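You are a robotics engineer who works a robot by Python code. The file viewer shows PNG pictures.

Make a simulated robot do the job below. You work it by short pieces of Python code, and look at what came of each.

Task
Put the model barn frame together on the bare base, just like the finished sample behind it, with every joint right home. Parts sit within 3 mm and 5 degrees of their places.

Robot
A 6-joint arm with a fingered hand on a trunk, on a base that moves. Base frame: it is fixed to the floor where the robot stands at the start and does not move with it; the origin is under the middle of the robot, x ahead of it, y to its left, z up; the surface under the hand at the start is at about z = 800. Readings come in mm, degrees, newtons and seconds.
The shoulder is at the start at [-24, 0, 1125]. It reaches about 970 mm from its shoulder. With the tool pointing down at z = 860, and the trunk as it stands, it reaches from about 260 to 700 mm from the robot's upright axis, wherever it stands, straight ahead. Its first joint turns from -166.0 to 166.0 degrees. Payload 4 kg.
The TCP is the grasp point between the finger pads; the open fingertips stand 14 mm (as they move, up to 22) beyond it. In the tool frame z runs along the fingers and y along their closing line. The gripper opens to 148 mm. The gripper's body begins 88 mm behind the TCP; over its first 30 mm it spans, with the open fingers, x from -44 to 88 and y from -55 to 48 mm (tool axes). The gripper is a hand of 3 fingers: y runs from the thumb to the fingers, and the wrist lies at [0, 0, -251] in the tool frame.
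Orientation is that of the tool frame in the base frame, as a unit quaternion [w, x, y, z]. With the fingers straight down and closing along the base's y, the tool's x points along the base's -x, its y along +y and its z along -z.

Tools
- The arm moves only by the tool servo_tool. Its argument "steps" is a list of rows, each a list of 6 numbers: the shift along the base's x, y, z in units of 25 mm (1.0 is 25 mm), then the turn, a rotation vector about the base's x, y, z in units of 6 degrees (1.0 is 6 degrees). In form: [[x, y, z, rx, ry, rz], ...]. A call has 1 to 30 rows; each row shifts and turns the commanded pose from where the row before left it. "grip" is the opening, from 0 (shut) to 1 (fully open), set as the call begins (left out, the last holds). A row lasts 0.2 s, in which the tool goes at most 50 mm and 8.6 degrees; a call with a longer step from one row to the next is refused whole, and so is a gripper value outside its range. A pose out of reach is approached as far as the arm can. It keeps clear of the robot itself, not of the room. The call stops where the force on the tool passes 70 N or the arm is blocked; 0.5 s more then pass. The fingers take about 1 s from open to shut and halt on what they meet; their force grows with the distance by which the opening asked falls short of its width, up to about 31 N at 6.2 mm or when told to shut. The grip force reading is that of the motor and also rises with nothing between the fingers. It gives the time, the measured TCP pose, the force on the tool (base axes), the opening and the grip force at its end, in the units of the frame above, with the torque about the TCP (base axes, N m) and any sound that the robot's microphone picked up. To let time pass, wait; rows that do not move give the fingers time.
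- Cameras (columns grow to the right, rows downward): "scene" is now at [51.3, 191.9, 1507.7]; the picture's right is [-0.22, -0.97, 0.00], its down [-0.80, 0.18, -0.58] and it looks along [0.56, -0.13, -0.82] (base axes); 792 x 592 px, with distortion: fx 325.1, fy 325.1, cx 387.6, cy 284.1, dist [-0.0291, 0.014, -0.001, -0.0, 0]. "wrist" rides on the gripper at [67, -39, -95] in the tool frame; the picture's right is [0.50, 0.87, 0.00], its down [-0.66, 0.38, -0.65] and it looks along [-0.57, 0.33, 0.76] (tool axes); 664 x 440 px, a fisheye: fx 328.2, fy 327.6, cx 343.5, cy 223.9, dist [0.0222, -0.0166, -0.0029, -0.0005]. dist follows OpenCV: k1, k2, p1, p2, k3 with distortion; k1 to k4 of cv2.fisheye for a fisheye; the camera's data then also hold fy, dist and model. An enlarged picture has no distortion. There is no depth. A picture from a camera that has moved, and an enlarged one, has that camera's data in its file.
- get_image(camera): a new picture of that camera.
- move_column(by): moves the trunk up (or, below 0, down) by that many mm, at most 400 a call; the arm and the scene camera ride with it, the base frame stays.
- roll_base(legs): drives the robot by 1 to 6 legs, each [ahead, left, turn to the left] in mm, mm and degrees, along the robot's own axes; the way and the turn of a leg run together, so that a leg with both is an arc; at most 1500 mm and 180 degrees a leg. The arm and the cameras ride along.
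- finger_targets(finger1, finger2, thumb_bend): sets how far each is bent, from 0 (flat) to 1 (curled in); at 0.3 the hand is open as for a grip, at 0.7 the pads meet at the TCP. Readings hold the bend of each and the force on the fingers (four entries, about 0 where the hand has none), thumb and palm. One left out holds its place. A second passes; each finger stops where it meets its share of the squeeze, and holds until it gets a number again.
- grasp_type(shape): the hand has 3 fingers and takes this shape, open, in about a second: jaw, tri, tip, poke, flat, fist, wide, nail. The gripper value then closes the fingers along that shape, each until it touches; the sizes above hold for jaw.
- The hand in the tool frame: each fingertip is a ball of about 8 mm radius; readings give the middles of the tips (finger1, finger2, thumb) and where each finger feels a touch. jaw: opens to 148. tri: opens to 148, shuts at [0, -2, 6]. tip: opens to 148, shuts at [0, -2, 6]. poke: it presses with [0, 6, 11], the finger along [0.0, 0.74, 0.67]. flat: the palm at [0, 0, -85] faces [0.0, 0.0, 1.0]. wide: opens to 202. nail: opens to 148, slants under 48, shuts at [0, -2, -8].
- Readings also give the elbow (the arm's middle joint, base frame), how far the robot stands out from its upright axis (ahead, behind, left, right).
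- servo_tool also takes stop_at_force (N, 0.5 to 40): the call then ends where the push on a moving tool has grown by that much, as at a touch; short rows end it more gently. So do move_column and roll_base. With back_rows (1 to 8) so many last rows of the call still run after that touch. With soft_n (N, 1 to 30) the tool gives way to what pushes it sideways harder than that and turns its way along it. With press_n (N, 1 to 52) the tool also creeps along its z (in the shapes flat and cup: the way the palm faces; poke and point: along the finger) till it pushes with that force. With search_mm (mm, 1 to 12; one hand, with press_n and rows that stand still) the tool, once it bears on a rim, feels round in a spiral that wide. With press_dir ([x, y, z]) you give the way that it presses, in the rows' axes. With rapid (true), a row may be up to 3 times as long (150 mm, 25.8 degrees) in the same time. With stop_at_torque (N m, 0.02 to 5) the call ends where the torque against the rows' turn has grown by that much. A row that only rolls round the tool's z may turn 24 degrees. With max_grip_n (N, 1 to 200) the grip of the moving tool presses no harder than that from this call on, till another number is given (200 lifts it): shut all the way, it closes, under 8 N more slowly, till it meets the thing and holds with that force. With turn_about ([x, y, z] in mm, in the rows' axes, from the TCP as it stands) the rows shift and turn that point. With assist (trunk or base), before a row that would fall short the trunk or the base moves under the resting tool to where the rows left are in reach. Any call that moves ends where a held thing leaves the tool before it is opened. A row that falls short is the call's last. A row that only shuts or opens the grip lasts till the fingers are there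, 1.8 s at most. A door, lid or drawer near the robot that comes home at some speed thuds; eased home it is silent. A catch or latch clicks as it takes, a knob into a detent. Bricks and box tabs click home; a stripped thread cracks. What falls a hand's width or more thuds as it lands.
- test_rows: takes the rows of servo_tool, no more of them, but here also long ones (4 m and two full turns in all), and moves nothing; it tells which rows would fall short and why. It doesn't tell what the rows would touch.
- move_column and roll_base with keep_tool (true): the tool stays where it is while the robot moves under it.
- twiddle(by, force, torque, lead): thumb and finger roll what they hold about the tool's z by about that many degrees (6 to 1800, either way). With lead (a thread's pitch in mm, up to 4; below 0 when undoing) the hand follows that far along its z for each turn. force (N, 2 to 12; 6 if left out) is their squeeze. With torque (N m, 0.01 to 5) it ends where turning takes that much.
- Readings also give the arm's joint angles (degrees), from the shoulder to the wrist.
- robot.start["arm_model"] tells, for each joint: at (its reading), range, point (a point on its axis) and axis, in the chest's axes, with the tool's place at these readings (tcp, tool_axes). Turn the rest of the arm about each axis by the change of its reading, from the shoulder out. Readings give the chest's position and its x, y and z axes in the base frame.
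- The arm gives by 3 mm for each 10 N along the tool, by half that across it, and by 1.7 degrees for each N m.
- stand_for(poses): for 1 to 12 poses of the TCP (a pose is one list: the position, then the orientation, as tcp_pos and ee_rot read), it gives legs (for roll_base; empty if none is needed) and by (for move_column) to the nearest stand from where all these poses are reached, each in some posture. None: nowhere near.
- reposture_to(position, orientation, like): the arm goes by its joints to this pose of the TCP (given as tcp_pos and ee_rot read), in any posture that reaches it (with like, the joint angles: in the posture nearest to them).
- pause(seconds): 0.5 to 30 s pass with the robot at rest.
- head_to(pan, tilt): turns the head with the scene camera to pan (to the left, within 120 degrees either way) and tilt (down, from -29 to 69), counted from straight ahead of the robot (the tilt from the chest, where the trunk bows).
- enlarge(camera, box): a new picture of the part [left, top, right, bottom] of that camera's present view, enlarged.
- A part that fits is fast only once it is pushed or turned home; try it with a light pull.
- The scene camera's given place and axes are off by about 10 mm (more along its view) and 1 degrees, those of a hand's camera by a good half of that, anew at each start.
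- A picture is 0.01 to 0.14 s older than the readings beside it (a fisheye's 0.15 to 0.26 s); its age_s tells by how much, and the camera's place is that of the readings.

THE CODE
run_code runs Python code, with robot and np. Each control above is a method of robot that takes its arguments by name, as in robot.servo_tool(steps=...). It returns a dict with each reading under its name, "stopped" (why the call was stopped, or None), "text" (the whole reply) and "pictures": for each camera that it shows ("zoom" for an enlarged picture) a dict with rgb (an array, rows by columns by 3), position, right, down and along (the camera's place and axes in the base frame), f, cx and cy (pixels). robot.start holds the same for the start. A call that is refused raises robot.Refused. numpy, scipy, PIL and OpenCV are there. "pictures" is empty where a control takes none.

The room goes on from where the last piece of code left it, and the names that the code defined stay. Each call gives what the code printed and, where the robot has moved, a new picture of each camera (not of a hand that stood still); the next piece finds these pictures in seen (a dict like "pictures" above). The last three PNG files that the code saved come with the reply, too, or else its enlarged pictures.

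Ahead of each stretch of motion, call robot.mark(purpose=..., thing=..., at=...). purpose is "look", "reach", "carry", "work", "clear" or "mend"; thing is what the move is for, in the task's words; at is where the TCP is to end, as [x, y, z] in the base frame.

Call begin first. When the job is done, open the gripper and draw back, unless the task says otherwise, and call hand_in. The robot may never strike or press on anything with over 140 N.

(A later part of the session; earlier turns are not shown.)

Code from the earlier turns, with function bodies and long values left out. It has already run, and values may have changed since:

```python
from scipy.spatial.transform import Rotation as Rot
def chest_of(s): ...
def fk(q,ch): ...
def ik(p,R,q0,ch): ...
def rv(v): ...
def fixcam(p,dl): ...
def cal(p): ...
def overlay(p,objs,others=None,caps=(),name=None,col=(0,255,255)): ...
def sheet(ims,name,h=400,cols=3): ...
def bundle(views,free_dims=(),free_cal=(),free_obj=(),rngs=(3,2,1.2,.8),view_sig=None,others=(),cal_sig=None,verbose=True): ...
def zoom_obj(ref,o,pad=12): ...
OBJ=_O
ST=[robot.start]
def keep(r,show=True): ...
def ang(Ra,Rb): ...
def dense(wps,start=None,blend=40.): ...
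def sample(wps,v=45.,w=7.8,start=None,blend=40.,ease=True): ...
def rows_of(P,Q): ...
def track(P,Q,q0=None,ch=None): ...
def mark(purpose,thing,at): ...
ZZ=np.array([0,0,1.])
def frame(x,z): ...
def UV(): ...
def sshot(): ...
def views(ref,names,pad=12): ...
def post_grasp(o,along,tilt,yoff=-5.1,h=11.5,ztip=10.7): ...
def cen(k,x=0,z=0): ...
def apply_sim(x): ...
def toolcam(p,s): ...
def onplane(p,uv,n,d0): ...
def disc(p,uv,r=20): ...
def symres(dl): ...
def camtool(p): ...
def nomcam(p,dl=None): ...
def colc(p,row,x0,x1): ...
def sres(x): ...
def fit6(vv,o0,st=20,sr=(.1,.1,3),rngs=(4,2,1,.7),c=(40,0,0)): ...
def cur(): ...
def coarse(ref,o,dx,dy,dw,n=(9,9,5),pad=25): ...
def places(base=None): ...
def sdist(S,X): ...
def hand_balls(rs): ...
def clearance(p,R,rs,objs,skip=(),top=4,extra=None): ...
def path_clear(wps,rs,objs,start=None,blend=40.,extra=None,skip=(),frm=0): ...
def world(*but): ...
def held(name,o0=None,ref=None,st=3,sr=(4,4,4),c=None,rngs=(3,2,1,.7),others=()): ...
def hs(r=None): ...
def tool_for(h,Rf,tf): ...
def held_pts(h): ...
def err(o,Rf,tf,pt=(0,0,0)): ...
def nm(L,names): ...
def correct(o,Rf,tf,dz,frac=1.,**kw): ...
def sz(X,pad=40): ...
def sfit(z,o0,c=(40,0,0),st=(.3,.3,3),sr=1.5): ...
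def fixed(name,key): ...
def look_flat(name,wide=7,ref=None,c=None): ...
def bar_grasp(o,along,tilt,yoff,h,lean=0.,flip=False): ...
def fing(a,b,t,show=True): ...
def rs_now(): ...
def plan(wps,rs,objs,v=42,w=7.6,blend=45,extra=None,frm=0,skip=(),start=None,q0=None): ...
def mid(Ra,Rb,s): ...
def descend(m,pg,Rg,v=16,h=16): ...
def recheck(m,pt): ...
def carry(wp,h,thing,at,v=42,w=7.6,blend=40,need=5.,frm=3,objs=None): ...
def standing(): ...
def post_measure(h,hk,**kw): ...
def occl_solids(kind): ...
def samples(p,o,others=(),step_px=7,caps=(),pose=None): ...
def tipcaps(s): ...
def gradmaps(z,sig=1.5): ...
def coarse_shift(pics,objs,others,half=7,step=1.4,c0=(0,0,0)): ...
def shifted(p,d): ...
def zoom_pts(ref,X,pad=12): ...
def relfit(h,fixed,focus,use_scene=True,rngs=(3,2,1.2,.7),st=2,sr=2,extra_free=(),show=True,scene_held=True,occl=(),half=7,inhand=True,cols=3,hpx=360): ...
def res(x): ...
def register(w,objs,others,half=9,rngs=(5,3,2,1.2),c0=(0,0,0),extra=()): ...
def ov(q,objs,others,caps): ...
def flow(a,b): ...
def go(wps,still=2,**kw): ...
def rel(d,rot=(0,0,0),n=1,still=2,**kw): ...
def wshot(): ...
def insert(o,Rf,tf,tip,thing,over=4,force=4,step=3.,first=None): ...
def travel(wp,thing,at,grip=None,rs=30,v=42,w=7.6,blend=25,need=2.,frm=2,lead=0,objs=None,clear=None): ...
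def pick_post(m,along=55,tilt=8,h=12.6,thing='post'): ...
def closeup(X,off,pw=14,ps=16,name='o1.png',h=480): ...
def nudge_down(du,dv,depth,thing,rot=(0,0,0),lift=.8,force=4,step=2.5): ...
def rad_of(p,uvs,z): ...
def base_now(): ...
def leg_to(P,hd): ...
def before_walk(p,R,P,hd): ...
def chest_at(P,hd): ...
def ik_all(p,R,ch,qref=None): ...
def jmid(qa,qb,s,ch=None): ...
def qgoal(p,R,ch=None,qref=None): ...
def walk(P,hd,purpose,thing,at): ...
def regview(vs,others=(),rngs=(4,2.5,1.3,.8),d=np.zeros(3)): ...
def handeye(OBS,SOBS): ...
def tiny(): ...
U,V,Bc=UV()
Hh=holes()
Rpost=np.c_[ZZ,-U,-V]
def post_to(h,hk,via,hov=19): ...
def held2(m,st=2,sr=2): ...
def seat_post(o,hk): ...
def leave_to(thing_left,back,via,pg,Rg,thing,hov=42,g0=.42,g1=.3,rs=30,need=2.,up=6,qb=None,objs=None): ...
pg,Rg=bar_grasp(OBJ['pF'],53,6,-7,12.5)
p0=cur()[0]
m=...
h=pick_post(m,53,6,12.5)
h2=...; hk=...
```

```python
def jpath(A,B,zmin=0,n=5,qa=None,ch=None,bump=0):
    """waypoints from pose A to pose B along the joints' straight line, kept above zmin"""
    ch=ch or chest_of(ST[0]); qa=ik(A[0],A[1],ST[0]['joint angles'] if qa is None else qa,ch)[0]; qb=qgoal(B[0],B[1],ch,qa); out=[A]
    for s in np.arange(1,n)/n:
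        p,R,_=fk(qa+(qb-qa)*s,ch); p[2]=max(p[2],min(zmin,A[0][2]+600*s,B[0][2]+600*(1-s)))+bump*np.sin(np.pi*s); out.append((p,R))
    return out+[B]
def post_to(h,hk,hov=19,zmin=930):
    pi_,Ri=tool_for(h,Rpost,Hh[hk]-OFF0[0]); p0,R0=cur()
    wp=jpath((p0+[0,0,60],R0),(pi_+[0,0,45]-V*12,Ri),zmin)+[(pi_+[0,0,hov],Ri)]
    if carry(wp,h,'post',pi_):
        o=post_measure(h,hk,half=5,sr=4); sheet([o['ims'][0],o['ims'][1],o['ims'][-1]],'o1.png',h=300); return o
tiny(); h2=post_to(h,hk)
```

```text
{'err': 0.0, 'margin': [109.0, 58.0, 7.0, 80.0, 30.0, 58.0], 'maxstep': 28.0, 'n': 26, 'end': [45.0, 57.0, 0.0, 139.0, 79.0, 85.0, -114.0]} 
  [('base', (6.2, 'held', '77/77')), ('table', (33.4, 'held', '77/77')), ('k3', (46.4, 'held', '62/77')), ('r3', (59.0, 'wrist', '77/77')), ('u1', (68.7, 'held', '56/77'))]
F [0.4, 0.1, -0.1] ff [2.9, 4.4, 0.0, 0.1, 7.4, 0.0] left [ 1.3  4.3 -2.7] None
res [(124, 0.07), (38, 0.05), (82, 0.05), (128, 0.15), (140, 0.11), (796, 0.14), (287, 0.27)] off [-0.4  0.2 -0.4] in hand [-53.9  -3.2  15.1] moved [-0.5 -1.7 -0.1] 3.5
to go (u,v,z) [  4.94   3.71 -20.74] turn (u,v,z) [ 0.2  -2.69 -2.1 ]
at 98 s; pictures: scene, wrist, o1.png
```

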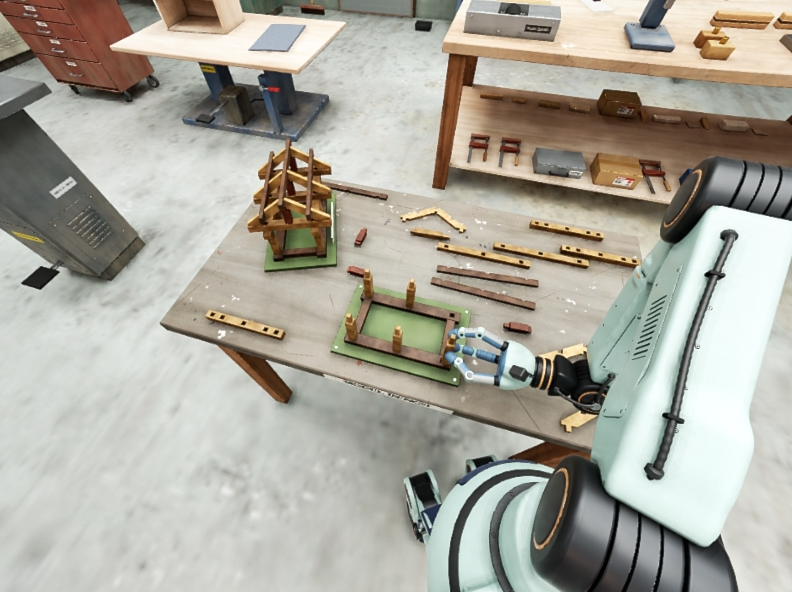

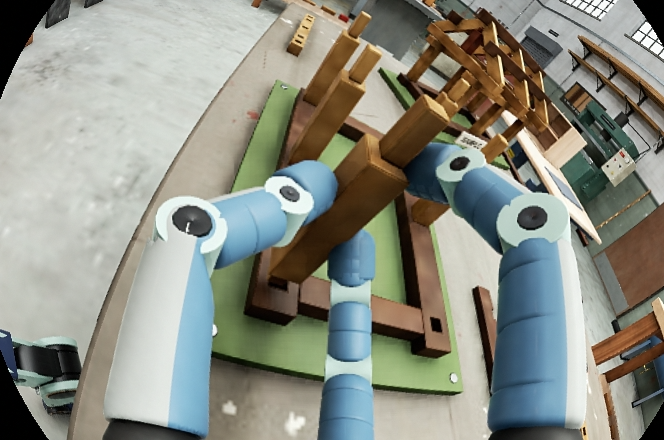

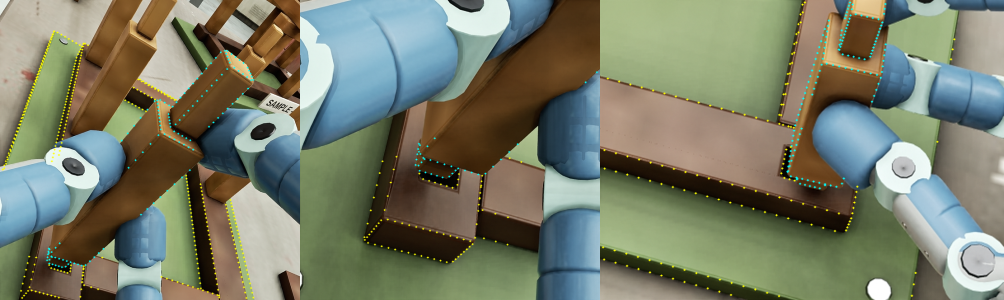

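```python
h3,left=seat_post(h2,hk)
```

```text
move [ 0.33  3.73 -3.98] [ 0.97 -2.52 -2.1 ]
res [(122, 0.08), (39, 0.07), (90, 0.08), (119, 0.1), (129, 0.07), (791, 0.15), (314, 0.24)] off [-0.   0.  -2.6] in hand [-54.1  -3.1  15.3] moved [-0.2  0.1  0.3] 0.1
to go (u,v,z) [ -0.1   -0.77 -13.62] turn (u,v,z) [ 0.03 -0.28  0.14]
gap 13.6 went down 13.4 side [-1.4  2.4] F [0.8, 1.2, -0.8] stopped in row 7:
at 101 s; pictures: scene, wrist, o1.png
```

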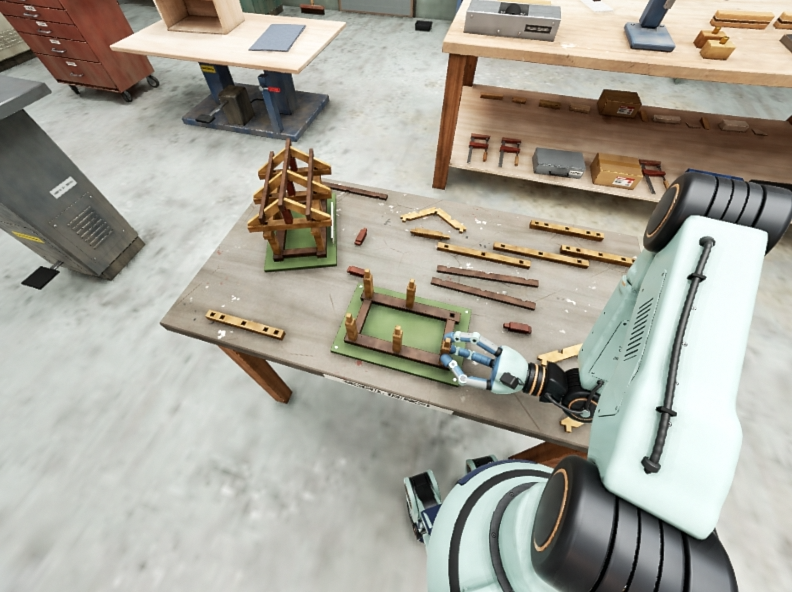

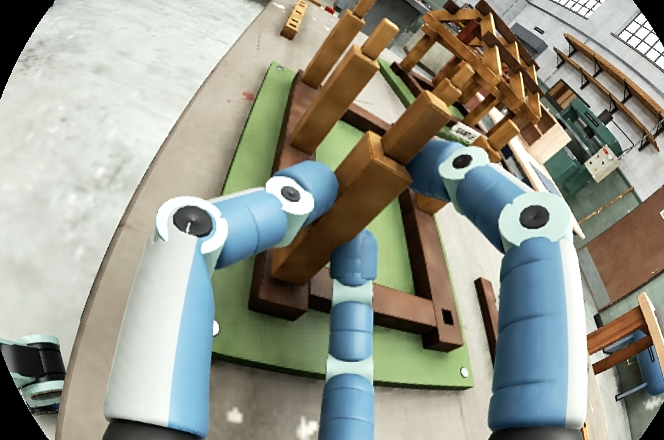

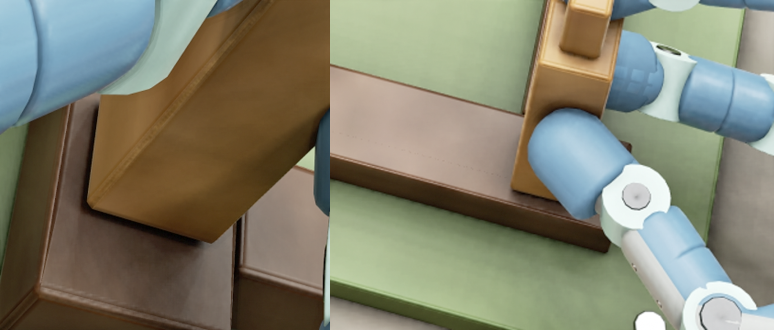

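```python
def leave_to(thing_left,back,lift,pg,Rg,thing,hov=42,g0=.42,g1=.3,rs=30,need=2.,up=6,zmin=960,objs=None,pre=60,bump=0,dry=False):
    """open, draw back along the fingers, then flow on to a hover over the next grasp"""
    p0,R0=cur(); b1=p0+R0@[0,0,-back]+[0,0,up]
    wp=jpath((b1+np.array(lift,float),R0),(pg+[0,0,hov+pre],Rg),zmin,bump=bump)+[(pg+[0,0,hov],Rg)]
    qs,inf,c=plan(wp,rs,objs or world(),start=(b1,R0),blend=35)
    if dry or c[0][1][0]<need or inf['err']>3 or min(inf['margin'])<1 or inf['maxstep']>32: print('NOT MOVED'); return None
    mark('clear',thing_left,b1); kw={} if g0 is None else dict(grip=g0); r=keep(robot.servo_tool(steps=[[0.]*6]*(0 if g0 is None else 2)+rows_of(*sample([(b1,R0)],v=15,ease=False)),**kw),False)
    if r['stopped']: print(r['stopped']); return None
    mark('reach',thing,pg); r=go(wp,grip=g1,v=42,w=7.6,blend=35,show=False); print('F',r['force'],'left',(wp[-1][0]-cur()[0]).round(1),r['stopped'],'q',r['joint angles']); return r
def survey(names,s=None,zs=.15,sr=1.5,st=1.2,h=330,cols=4,pad=14):
    """fit standing parts in the scene camera against the base; prints their offsets from their places"""
    s=s or sshot(); pl=places(); vs=[(zoom_obj(s,OBJ['base']),[OBJ['base']])]; fo=[]; pics=[]
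    for k in names:
        o=dict(OBJ[k]); q=pl[o['key']]; o['prior']=(q['R'],q['t'],np.array([st,st,zs]),np.full(3,sr)); o['c']=[0,0,0]; z=zoom_obj(s,o,pad)
        if z is not None: vs.append((z,[o,OBJ['base']])); fo.append(o); pics.append((z,o))
    oth=fo+[OBJ['base']]+[OBJ[k] for k in standing() if k not in names]
    r=bundle(vs,free_obj=fo,rngs=(3,1.5,.8),view_sig=(3,.3),others=oth,verbose=False); B=np.c_[U,V,ZZ]; ims=[]
    for z,o in pics:
        q=pl[o['key']]; print(o['key'],'off',((o['t']-q['t'])@B).round(1),'turn',(np.degrees(Rot.from_matrix(o['R']@q['R'].T).as_rotvec())@B).round(1),end=' | '); OBJ[o['name']].update(R=o['R'],t=o['t'])
        ims.append(ov(fixcam(cal(z),r['VD'][s['vid']]),[o],oth,z['caps']))
    print(); return ims
fixed('pF','postNR')
pg,Rg=bar_grasp(OBJ['pC'],53,6,-7,12.5); print(ik_all(pg,Rg,chest_of(ST[0])))
if leave_to('post',30,U*40-V*30+ZZ*45,pg,Rg,'post',zmin=985):
    m=look_flat('pC'); ims=survey(['pA','pB','pD','pE','pF']); sheet([m['im']]+ims,'o1.png',h=230,cols=6)
```

```text
[(array([   8.05,   64.42,    0.  ,   47.47,    7.89,   58.94, -165.77]), 6.228953192801157), (array([   8.04,   64.43,    0.  ,   47.42, -172.12,  -58.97,   14.25]), -8.115092618713106)]
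{'err': 0.0, 'margin': [111.0, 58.0, 9.0, 88.0, 27.0, 7.0], 'maxstep': 6.0, 'n': 29, 'end': [8.0, 60.0, 0.0, 49.0, 8.0, 62.0, -165.0]} 
  [('pF', (16.7, 'f1tip', '0/83')), ('pC', (28.5, 'f1tip', '83/83')), ('l1', (30.7, 'f1tip', '83/83')), ('base', (35.4, 'f2d', '0/83')), ('table', (43.5, 'f1tip', '83/83'))]
F [-0.6, 0.1, 1.2] left [-0.7  0.7  3.5] None q [8.0, 61.0, 0.0, 48.0, 7.5, 61.8, -165.4]
fit: [('w95', 'pC', 139, 0.12)]
pC shift [ 3.1 -1.4 -0.2] table 799.6
postFL off [ 0.2 -0.1  0. ] turn [ 0.  -0.3 -0.7] | postNL off [0.1 0.2 0. ] turn [ 0.  -0.2  0.5] | postFM off [0.7 0.1 0. ] turn [-0.1 -0.4 -1.3] | postNM off [0.6 0.1 0. ] turn [-0.1 -0.2 -0.6] | postNR off [-0.1  0.5  0. ] turn [ 0.1 -0.2  0.1] |
at 110 s; pictures: scene, wrist, o1.png
```

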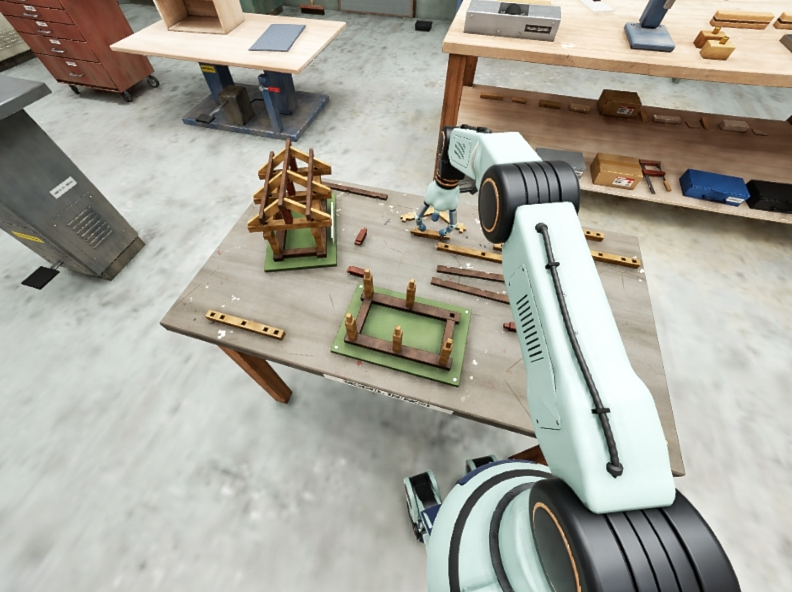

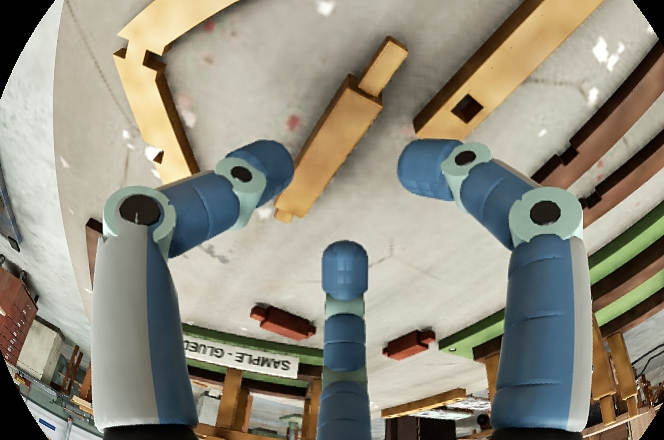

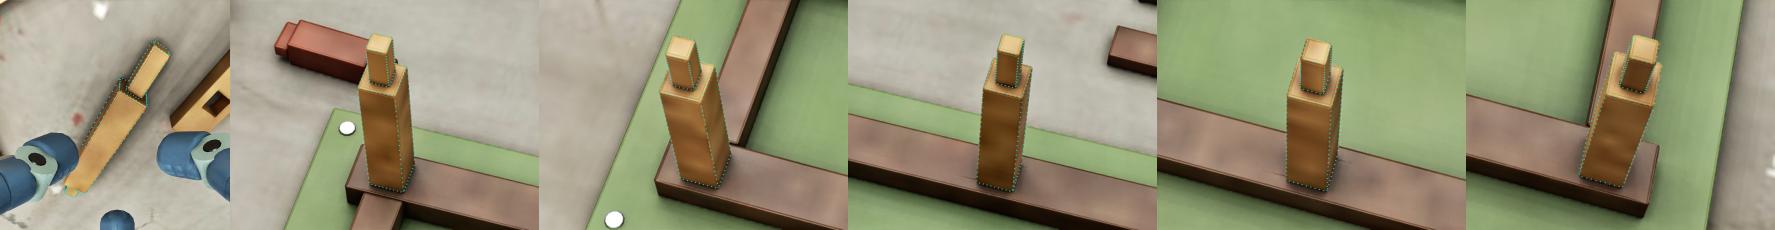

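```python
dsh=np.r_[m['t'][:2]-OBJ['pC']['xyw'][:2],0]
for al in(53,48):
    pg,Rg=bar_grasp(m,al,6,-7,12.9); c=clearance(pg-dsh,Rg,30,world('pC')); print(al,c)
    if [x for x in c if x[0]!='table'][0][1][0]>3: break
h=pick_post(m,al,6,12.9)
if h: hk='FR'; h2=post_to(h,hk,zmin=950)
```

```text
53 [('l1', (-3.7, 'f1d')), ('table', (0.7, 'f1tip')), ('r1', (42.2, 'thd')), ('u2', (72.9, 'f1d'))]
48 [('l1', (-3.9, 'f1d')), ('table', (0.7, 'f1tip')), ('r1', (45.0, 'thd')), ('u2', (73.1, 'f1d'))]
F [-0.1, -0.2, 0.5] ff [0.1, 0.0, 0.0, 0.1, 0.1, 0.1] None
fit: [('w97', 'pC', 164, 0.07)]
grasp point in tool [-0.1 -8.   9.3] tip height 12.2 axis [ 0.99  0.   -0.11]
F [0.4, 0.2, 2.1] {'bend': [0.61, 0.61, 0.67], 'finger forces': [4.4, 4.4, 0.1, 0.0, 9.8, 0.0], 'fingertips': [[18.8, 13.5, 7.8], [-17.6, 14.2, 9.0], [0.2, -15.1, 6.8]], 'touch': [[19.0, 7.9, 8.2], [-17.6, 7.1, 8.4], [0.5, -10.4, 7.3]]}
fit: [('w98', 'pC', 129, 0.07)]
in hand [-47.9  -2.7  14.9] turned 1.1
{'err': 0.0, 'margin': [123.0, 54.0, 28.0, 83.0, 26.0, 6.0], 'maxstep': 4.0, 'n': 28, 'end': [40.0, 56.0, 0.0, 118.0, 81.0, 89.0, -91.0]} 
  [('base', (6.2, 'held', '80/80')), ('l1', (26.9, 'f1tip', '3/80')), ('table', (33.4, 'held', '80/80')), ('k3', (47.3, 'palm', '80/80')), ('r1', (50.5, 'held', '3/80'))]
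F [0.3, -0.2, -0.4] ff [4.5, 4.4, 0.1, 0.1, 8.8, 0.0] left [ 1.7 -2.1  0.7] None
res [(129, 0.09), (37, 0.1), (88, 0.1), (106, 0.09), (149, 0.1), (789, 0.15), (315, 0.22)] off [ 2.   0.1 -1.6] in hand [-48.3  -1.9  15.8] moved [-0.5  0.8  0.9] 0.6
to go (u,v,z) [ -1.67  -2.77 -16.11] turn (u,v,z) [ 0.5  -0.21 -0.34]
at 119 s; pictures: scene, wrist, o1.png
```

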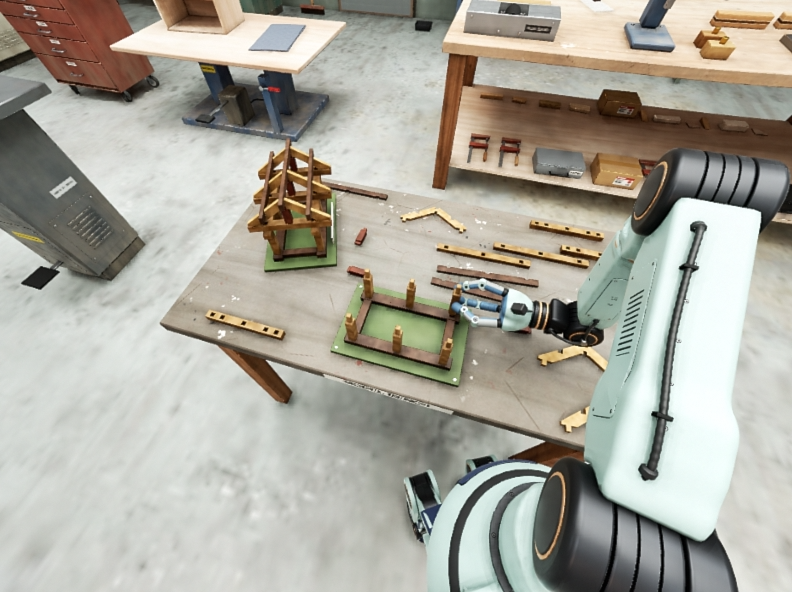

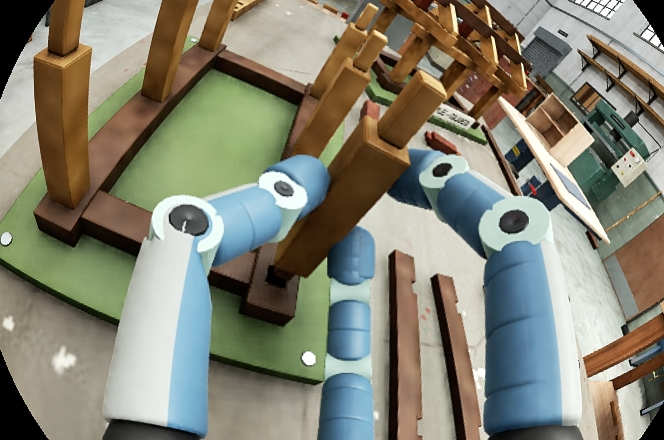

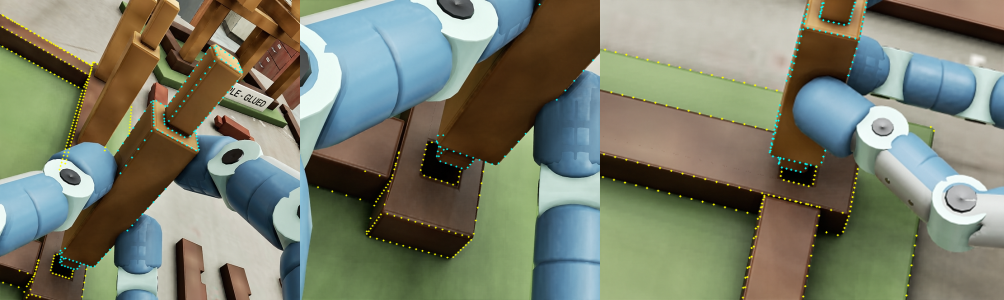

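```python
h3,left=seat_post(h2,hk)
def refresh(names,s=None,wide=6):
    s=s or sshot()
    for v in views(s,names,pad=18):
        o=v[1][0]; old=o['xyw'].copy(); coarse(v[0],o,wide,wide,2,(9,9,7)); bundle([v],free_obj=[o],rngs=(3,1.5,.8),verbose=False); print(o['name'],(o['xyw']-old).round(1),end='; ')
    print()
refresh(['l1','l2','r1','u2'])
```

```text
move [-0.93 -3.75  0.6 ] [ 0.54 -0.06 -0.34]
res [(125, 0.09), (34, 0.07), (82, 0.12), (119, 0.11), (152, 0.1), (794, 0.15), (309, 0.22)] off [ 0.1  0.3 -1.6] in hand [-48.3  -1.8  15.8] moved [ 0.1  0.1 -0. ] 0.1
to go (u,v,z) [ -0.9    0.22 -16.76] turn (u,v,z) [ 0.12 -0.44  0.14]
gap 16.8 went down 16.7 side [-0.9 -0.1] F [0.4, -0.9, -0.4] stopped in row 8: 
l1 [ 0.2 -1.   0.9]; l2 [ 1.1 -0.5 -0.1]; r1 [ 0.9 -0.6 -0. ]; u2 [ 1.4 -0.5 -0. ];
at 122 s; pictures: scene, wrist, o1.png
```

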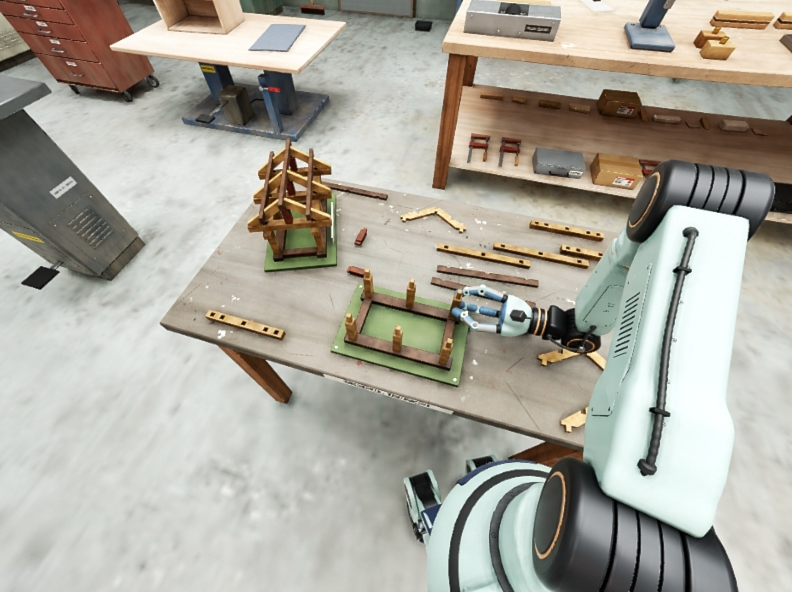

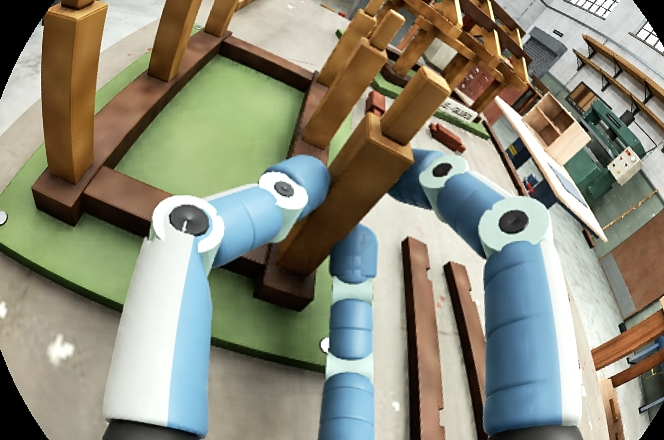

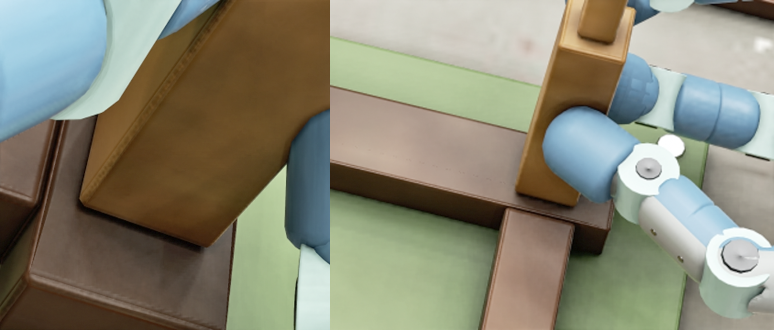

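```python
fixed('pC','postFR')
pg,Rg=bar_grasp(OBJ['l1'],0,0,-6,9.3,flip=True); c=clearance(pg,Rg,31,world('l1')); print(c,Rg[:,0])
tiny()
if [x for x in c if x[0]!='table'][0][1][0]>1.5 and leave_to('post',30,U*25-V*25+ZZ*35,pg,Rg,'plate',hov=45,g1=.31,zmin=915,pre=40):
    m=look_flat('l1',wide=5); ims=survey(['pA','pB','pD','pE','pF','pC'],sr=np.array([.2,.2,2])[0]); sheet([m['im']],'o1.png',h=330)
```

```text
[('table', (1.0, 'f1tip')), ('l2', (3.6, 'f2d')), ('u2', (20.2, 'thd')), ('r1', (50.1, 'f1d'))] [-0.3   0.95  0.  ]
{'err': 0.0, 'margin': [118.0, 60.0, 31.0, 87.0, 25.0, 80.0], 'maxstep': 7.0, 'n': 17, 'end': [18.0, 49.0, 0.0, 72.0, 3.0, 51.0, 8.0]} 
  [('pC', (16.9, 'f1tip', '0/48')), ('base', (30.2, 'f2d', '0/48')), ('l1', (33.8, 'f1tip', '48/48')), ('k3', (34.0, 'f2p', '0/48')), ('table', (35.0, 'f2m', '0/48'))]
F [0.1, 0.1, 0.0] left [ 1.  -1.2  2.2] None q [18.0, 49.9, 0.0, 71.8, 3.0, 51.2, 8.4]
fit: [('w106', 'l1', 172, 0.08), ('w106', 'l1', 127, 0.18)]
l1 shift [-2.   1.5 -0. ] table 799.2
postFL off [ 0.  -0.2  0. ] turn [-0.  -0.2 -0.1] | postNL off [ 0.1  0.2 -0. ] turn [-0.  -0.1  0.1] | postFM off [0.4 0.2 0. ] turn [-0.1 -0.2 -0.2] | postNM off [0.6 0.1 0. ] turn [-0.1 -0.1 -0.1] | postNR off [-0.1  0.4  0. ] turn [ 0.1 -0.1  0. ] | postFR off [0.2 0.1 0. ] turn [ 0.  -0.2 -0. ] |
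at 128 s; pictures: scene, wrist, o1.png
```

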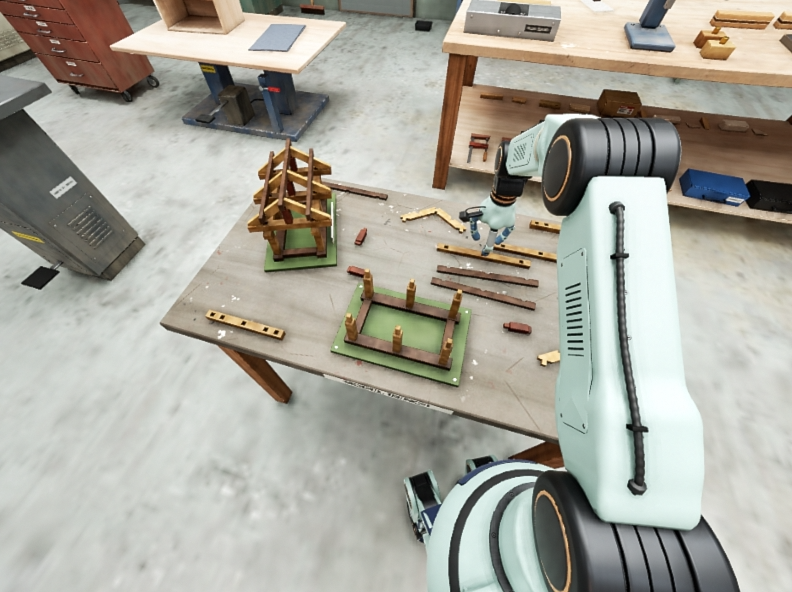

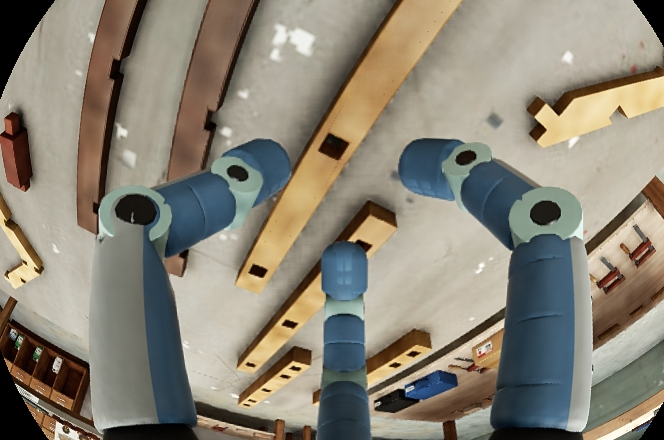

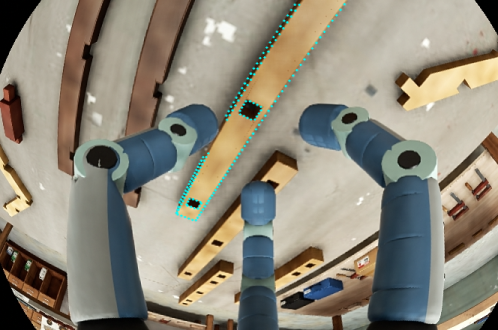

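```python
def pick_bar(m,thing,flip,yoff=-5.5,h=9.4,lean=0.,fb=.6,along=0.,tol=3.,zmax=None,**kw):
    pg,Rg=bar_grasp(m,along,0,yoff,h,lean=lean,flip=flip); mark('reach',thing,pg); p0,R0=cur()
    r=go([(pg+[0,0,min(18,(p0[2]-pg[2])*.6)],Rg),(pg,Rg)],v=16,blend=8,show=False,**kw); print('F',r['force'],'ff',r['finger forces'],r['stopped'])
    mm=recheck(m,(along,0,0)); th=(cur()[0]+cur()[1]@[0,0,6])[2]-mm['zt']
    if abs(mm['g'][1]-yoff)<tol and abs(mm['g'][0])<6 and th<(zmax or h+1.6):
        fing(fb,fb,.8); return held2(mm)
    sheet([mm['im']],'o1.png',h=330); print('NOT GRIPPED'); MM[0]=mm
MM=[None]
def nearest_place(h,key,sym=True):
    q=places()[key]; R=q['R']; C=[R,R@rv([0,0,180])] if h['kind'] in('plate','tie') else [R,R@rv([0,180,0])]
    return C,q['t']
def bar_measure(h,Rf,tf,names,xs,**kw):
    """held bar against the standing parts under it; xs = joint places along the bar"""
    focus=[[tf+Rf@[x,0,0]+ZZ*8,tf+Rf@[x,0,0]+ZZ*25] for x in xs]
    o=relfit(h,['base']+names,focus,occl=standing(),**kw); B=np.c_[U,V,ZZ]
    for x in xs: print('  at',x,'to go',(((tf+Rf@[x,0,0])-(o['t']+o['R']@[x,0,0]))@B).round(2),end='')
    print('  turn',(np.degrees(Rot.from_matrix(Rf@o['R'].T).as_rotvec())@B).round(2)); return o
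h=pick_bar(m,'plate',True,max_grip_n=22)
if h:
    C,tf=nearest_place(h,'plateF'); Rf=min(C,key=lambda R:ang(R,h['R'])); tf=tf+U*.2; pi_,Ri=tool_for(h,Rf,tf); p0,R0=cur()
    wp=[(p0+[0,0,70],R0),(p0+(pi_-p0)*[.45,.45,0]+[0,0,165],mid(R0,Ri,.5)),(pi_+[0,0,58],Ri),(pi_+[0,0,31],Ri)]
    if carry(wp,h,'plate',pi_,v=36,blend=30,need=4): h2=bar_measure(h,Rf,tf,['pA','pD','pC'],(-105.3,0,105.3),half=4,cols=4,hpx=300)
```

```text
F [0.5, 0.3, -0.1] ff [0.0, 0.1, 0.0, 0.0, 0.0, 0.0] None
fit: [('w108', 'l1', 188, 0.08), ('w108', 'l1', 157, 0.09)]
grasp point in tool [ 0.4 -6.2  8.8] tip height 9.7 axis [-1. -0. -0.]
F [0.1, -0.5, 1.7] {'bend': [0.59, 0.6, 0.66], 'finger forces': [7.2, 7.5, 0.0, 0.1, 14.3, 0.0], 'fingertips': [[24.1, 14.1, 6.1], [-23.4, 14.5, 5.8], [0.1, -16.2, 5.9]], 'touch': [[22.8, 8.2, 5.7], [-22.8, 9.1, 6.1], [-0.3, -10.9, 6.9]]}
fit: [('w109', 'l1', 167, 0.09), ('w109', 'l1', 127, 0.1)]
in hand [0.6 0.6 8.8] turned 3.8
{'err': 0.0, 'margin': [146.0, 64.0, 35.0, 159.0, 63.0, 131.0], 'maxstep': 5.0, 'n': 13, 'end': [-8.0, 19.0, 0.0, 112.0, -5.0, 38.0, 41.0]} 
  [('pD', (10.8, 'thtip', '33/33')), ('pC', (19.7, 'held', '33/33')), ('pA', (19.7, 'held', '33/33')), ('l2', (29.6, 'f2tip', '3/33')), ('table', (35.9, 'held', '3/33'))]
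F [-0.2, 0.1, -0.6] ff [7.2, 7.3, 0.1, 0.0, 14.6, 0.1] left [-0.2  0.9  1. ] None
res [(59, 0.04), (40, 0.09), (71, 0.07), (62, 0.07), (36, 0.06), (61, 0.13), (112, 0.08), (30, 0.1), (127, 0.2), (108, 0.09), (36, 0.06), (90, 0.1), (72, 0.06), (59, 0.07), (48, 0.17), (109, 0.1), (46, 0.04), (104, 0.15), (806, 0.18), (58, 0.11), (42, 0.16), (70, 0.17), (178, 0.4), (30, 0.42)] off [ 0.7 -0.4 -0.1] in hand [ 0.6 -3.4  9.3] moved [ 0.1 -4.   0.6] 5.8
  at -105.3 to go [  4.23   1.58 -28.64]  at 0 to go [  3.43   1.58 -29.07]  at 105.3 to go [  2.64   1.58 -29.5 ]  turn [ 0.21  5.82 -0.45]
at 134 s; pictures: scene, wrist, o1.png
```

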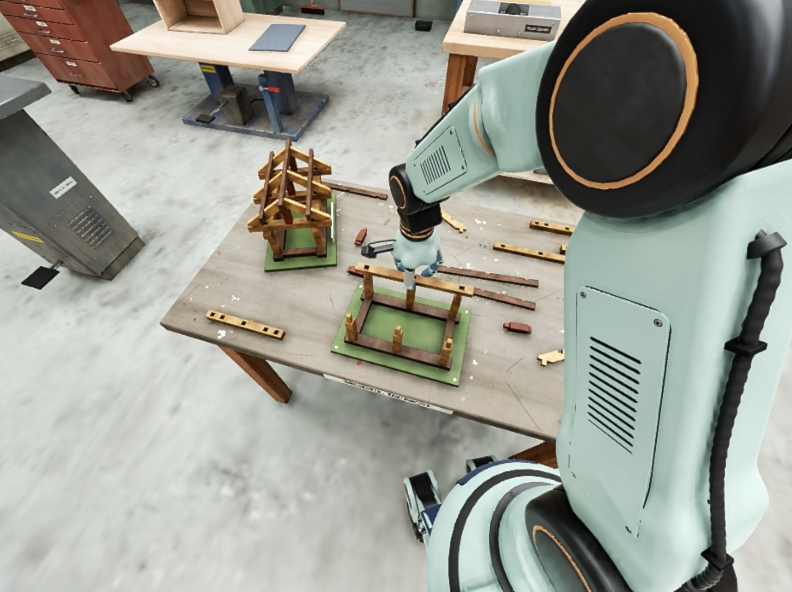

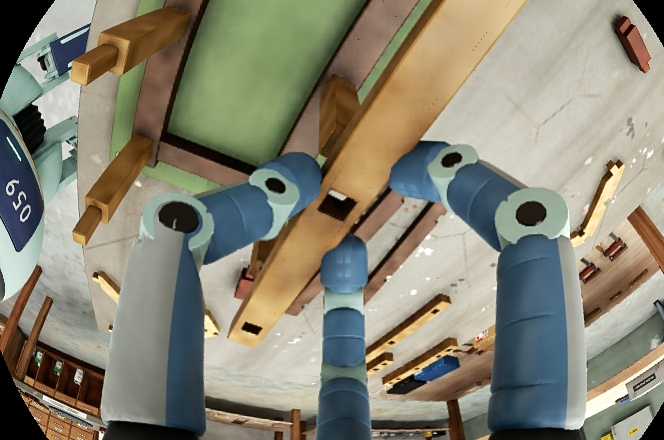

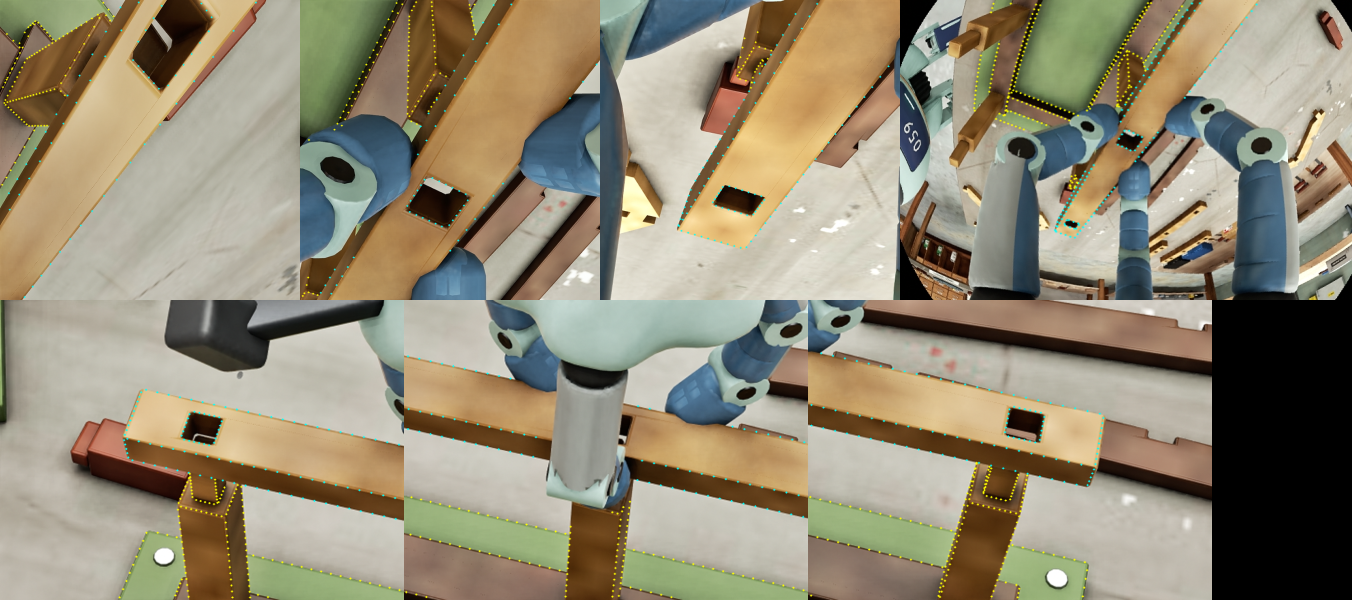

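```python
hs(); print(np.degrees(Rot.from_matrix(h2['Rt']@rv([180,0,180]).T@np.eye(3)).as_rotvec()), h2['Rt'].round(3), cur()[1][:,2]@np.c_[U,V,ZZ])
h3=bar_measure(h2,Rf,tf,['pA','pD','pC'],(-105.3,0,105.3),half=2,sr=6,inhand=False); print(h3['sd'][-6:],h3['VD'])
sheet([h3['ims'][i] for i in(0,2,4,6)],'o1.png',h=420,cols=2)
```

```text
{'bend': [0.6, 0.6, 0.66], 'finger forces': [7.2, 7.3, 0.1, 0.0, 14.6, 0.1], 'fingertips': [[23.4, 11.8, 5.7], [-22.6, 12.7, 6.3], [0.0, -18.5, 7.0]], 'touch': [[23.2, 7.9, 6.2], [-22.7, 7.4, 6.1], [0.7, -13.0, 6.9]]}
[ 101.05  106.35 -102.83] [[-1.    0.01 -0.  ]
 [ 0.01  1.   -0.04]
 [ 0.   -0.04 -1.  ]] [ 0.06 -0.   -1.  ]
res [(59, 0.04), (39, 0.08), (71, 0.09), (62, 0.04), (36, 0.04), (60, 0.18), (111, 0.09), (30, 0.12), (126, 0.2), (108, 0.1), (36, 0.06), (90, 0.11), (70, 0.06), (59, 0.07), (46, 0.18), (109, 0.09), (46, 0.03), (104, 0.13), (806, 0.18), (58, 0.11), (42, 0.14), (70, 0.18), (177, 0.44), (30, 0.41)] off [ 0.7 -0.5 -0.1] in hand [ 0.7 -3.4  9.3] moved [ 0. -0. -0.] 0.1
  at -105.3 to go [  4.28   1.58 -28.63]  at 0 to go [  3.49   1.58 -29.08]  at 105.3 to go [  2.7    1.57 -29.54]  turn [ 0.23  5.76 -0.44]
[0.07 0.07 0.11 0.07 0.18 0.03] {112: array([-0.25, -0.25, -0.02, -0.12,  0.09,  0.08]), 113: array([-1.12, -0.03, -0.6 , -0.01,  0.04, -0.01])}
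at 134 s; pictures: o1.png
```

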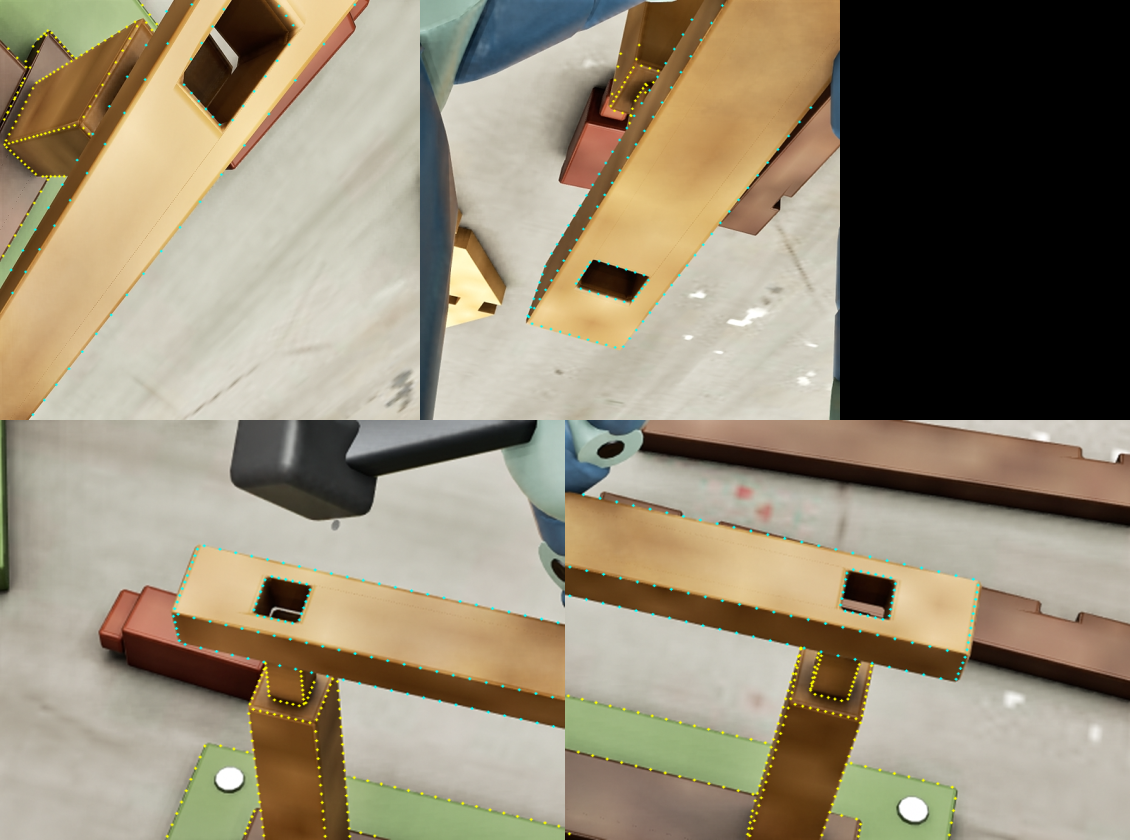

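```python
mark('carry','plate',tool_for(h3,Rf,tf)[0])
correct(h3,Rf,tf,28.3,show=False)
h4=bar_measure(h3,Rf,tf,['pA','pD','pC'],(-105.3,0,105.3),half=3); sheet([h4['ims'][i] for i in(0,4,6)],'o1.png',h=260,cols=3)
```

```text
move [ 3.8   2.72 -1.12] [-1.44  5.58 -0.44]
res [(55, 0.04), (45, 0.09), (74, 0.09), (52, 0.05), (31, 0.07), (63, 0.23), (109, 0.09), (26, 0.04), (118, 0.25), (110, 0.11), (36, 0.04), (100, 0.09), (75, 0.06), (60, 0.05), (85, 0.25), (108, 0.08), (46, 0.06), (109, 0.11), (805, 0.18), (56, 0.07), (62, 0.2), (75, 0.2), (159, 0.39), (26, 0.46)] off [ 0.5 -1.3  0.1] in hand [ 0.6 -3.4  9.3] moved [-0.  0. -0.] 0.1
  at -105.3 to go [  0.12  -0.01 -28.31]  at 0 to go [  0.04  -0.01 -27.89]  at 105.3 to go [ -0.04  -0.01 -27.47]  turn [-0.23  0.37 -0.04]
at 135 s; pictures: scene, wrist, o1.png
```

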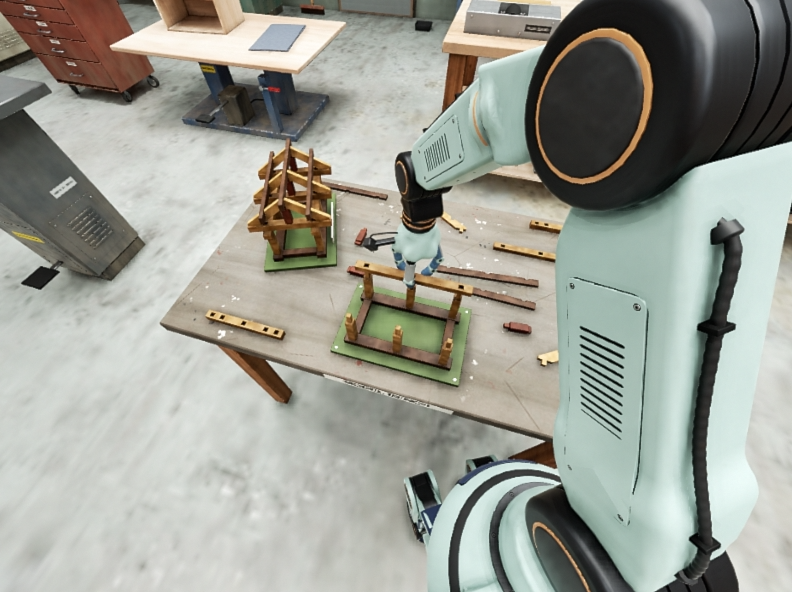

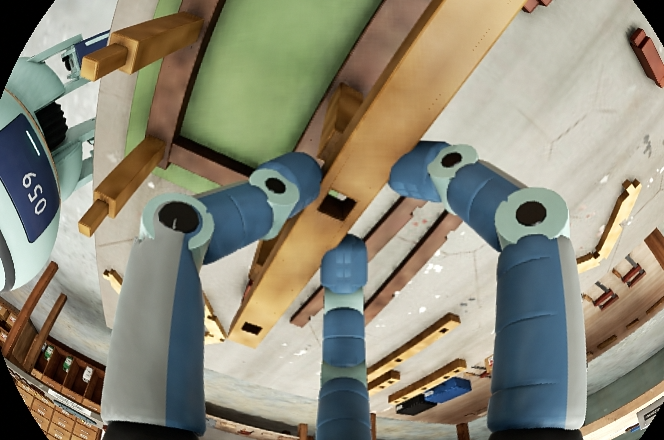

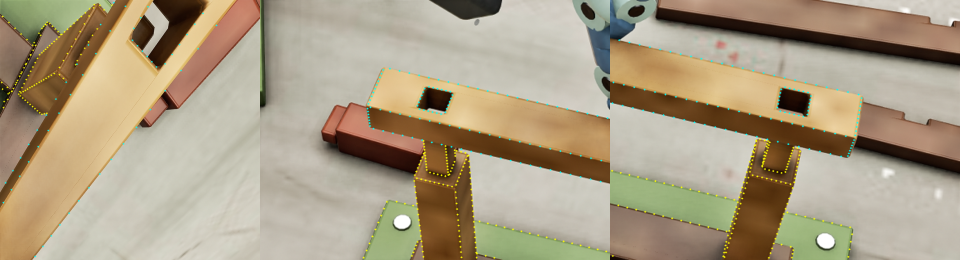

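```python
p0=cur()[0]; mark('work','plate',p0-[0,0,28])
r=rel([0,0,-7],n=3,stop_at_force=2.5,show=False); print(r['force'],r['wrist_torque'],r['stopped'],cur()[0]-p0)
h5=bar_measure(h4,Rf,tf,['pA','pD','pC'],(-105.3,0,105.3),half=3); sheet([h5['ims'][i] for i in(0,4,6)],'o1.png',h=260,cols=3)
```

```text
[0.3, 0.2, -0.4] [-0.02, 0.03, -0.01] None [ 1.64  1.76 -8.34]
res [(63, 0.05), (44, 0.08), (64, 0.1), (63, 0.05), (31, 0.07), (56, 0.29), (105, 0.1), (121, 0.26), (110, 0.12), (36, 0.02), (86, 0.09), (72, 0.07), (60, 0.03), (49, 0.18), (108, 0.09), (47, 0.12), (94, 0.14), (804, 0.26), (55, 0.11), (44, 0.18), (60, 0.21), (165, 0.74), (27, 0.59)] off [-1.1 -3.3  0.3] in hand [ 0.6 -3.5  9.3] moved [-0. -0. -0.] 0.1
  at -105.3 to go [  0.04   0.24 -20.03]  at 0 to go [  0.     0.24 -19.69]  at 105.3 to go [ -0.03   0.24 -19.35]  turn [-0.18  1.   -0.02]
at 136 s; pictures: scene, wrist, o1.png
```

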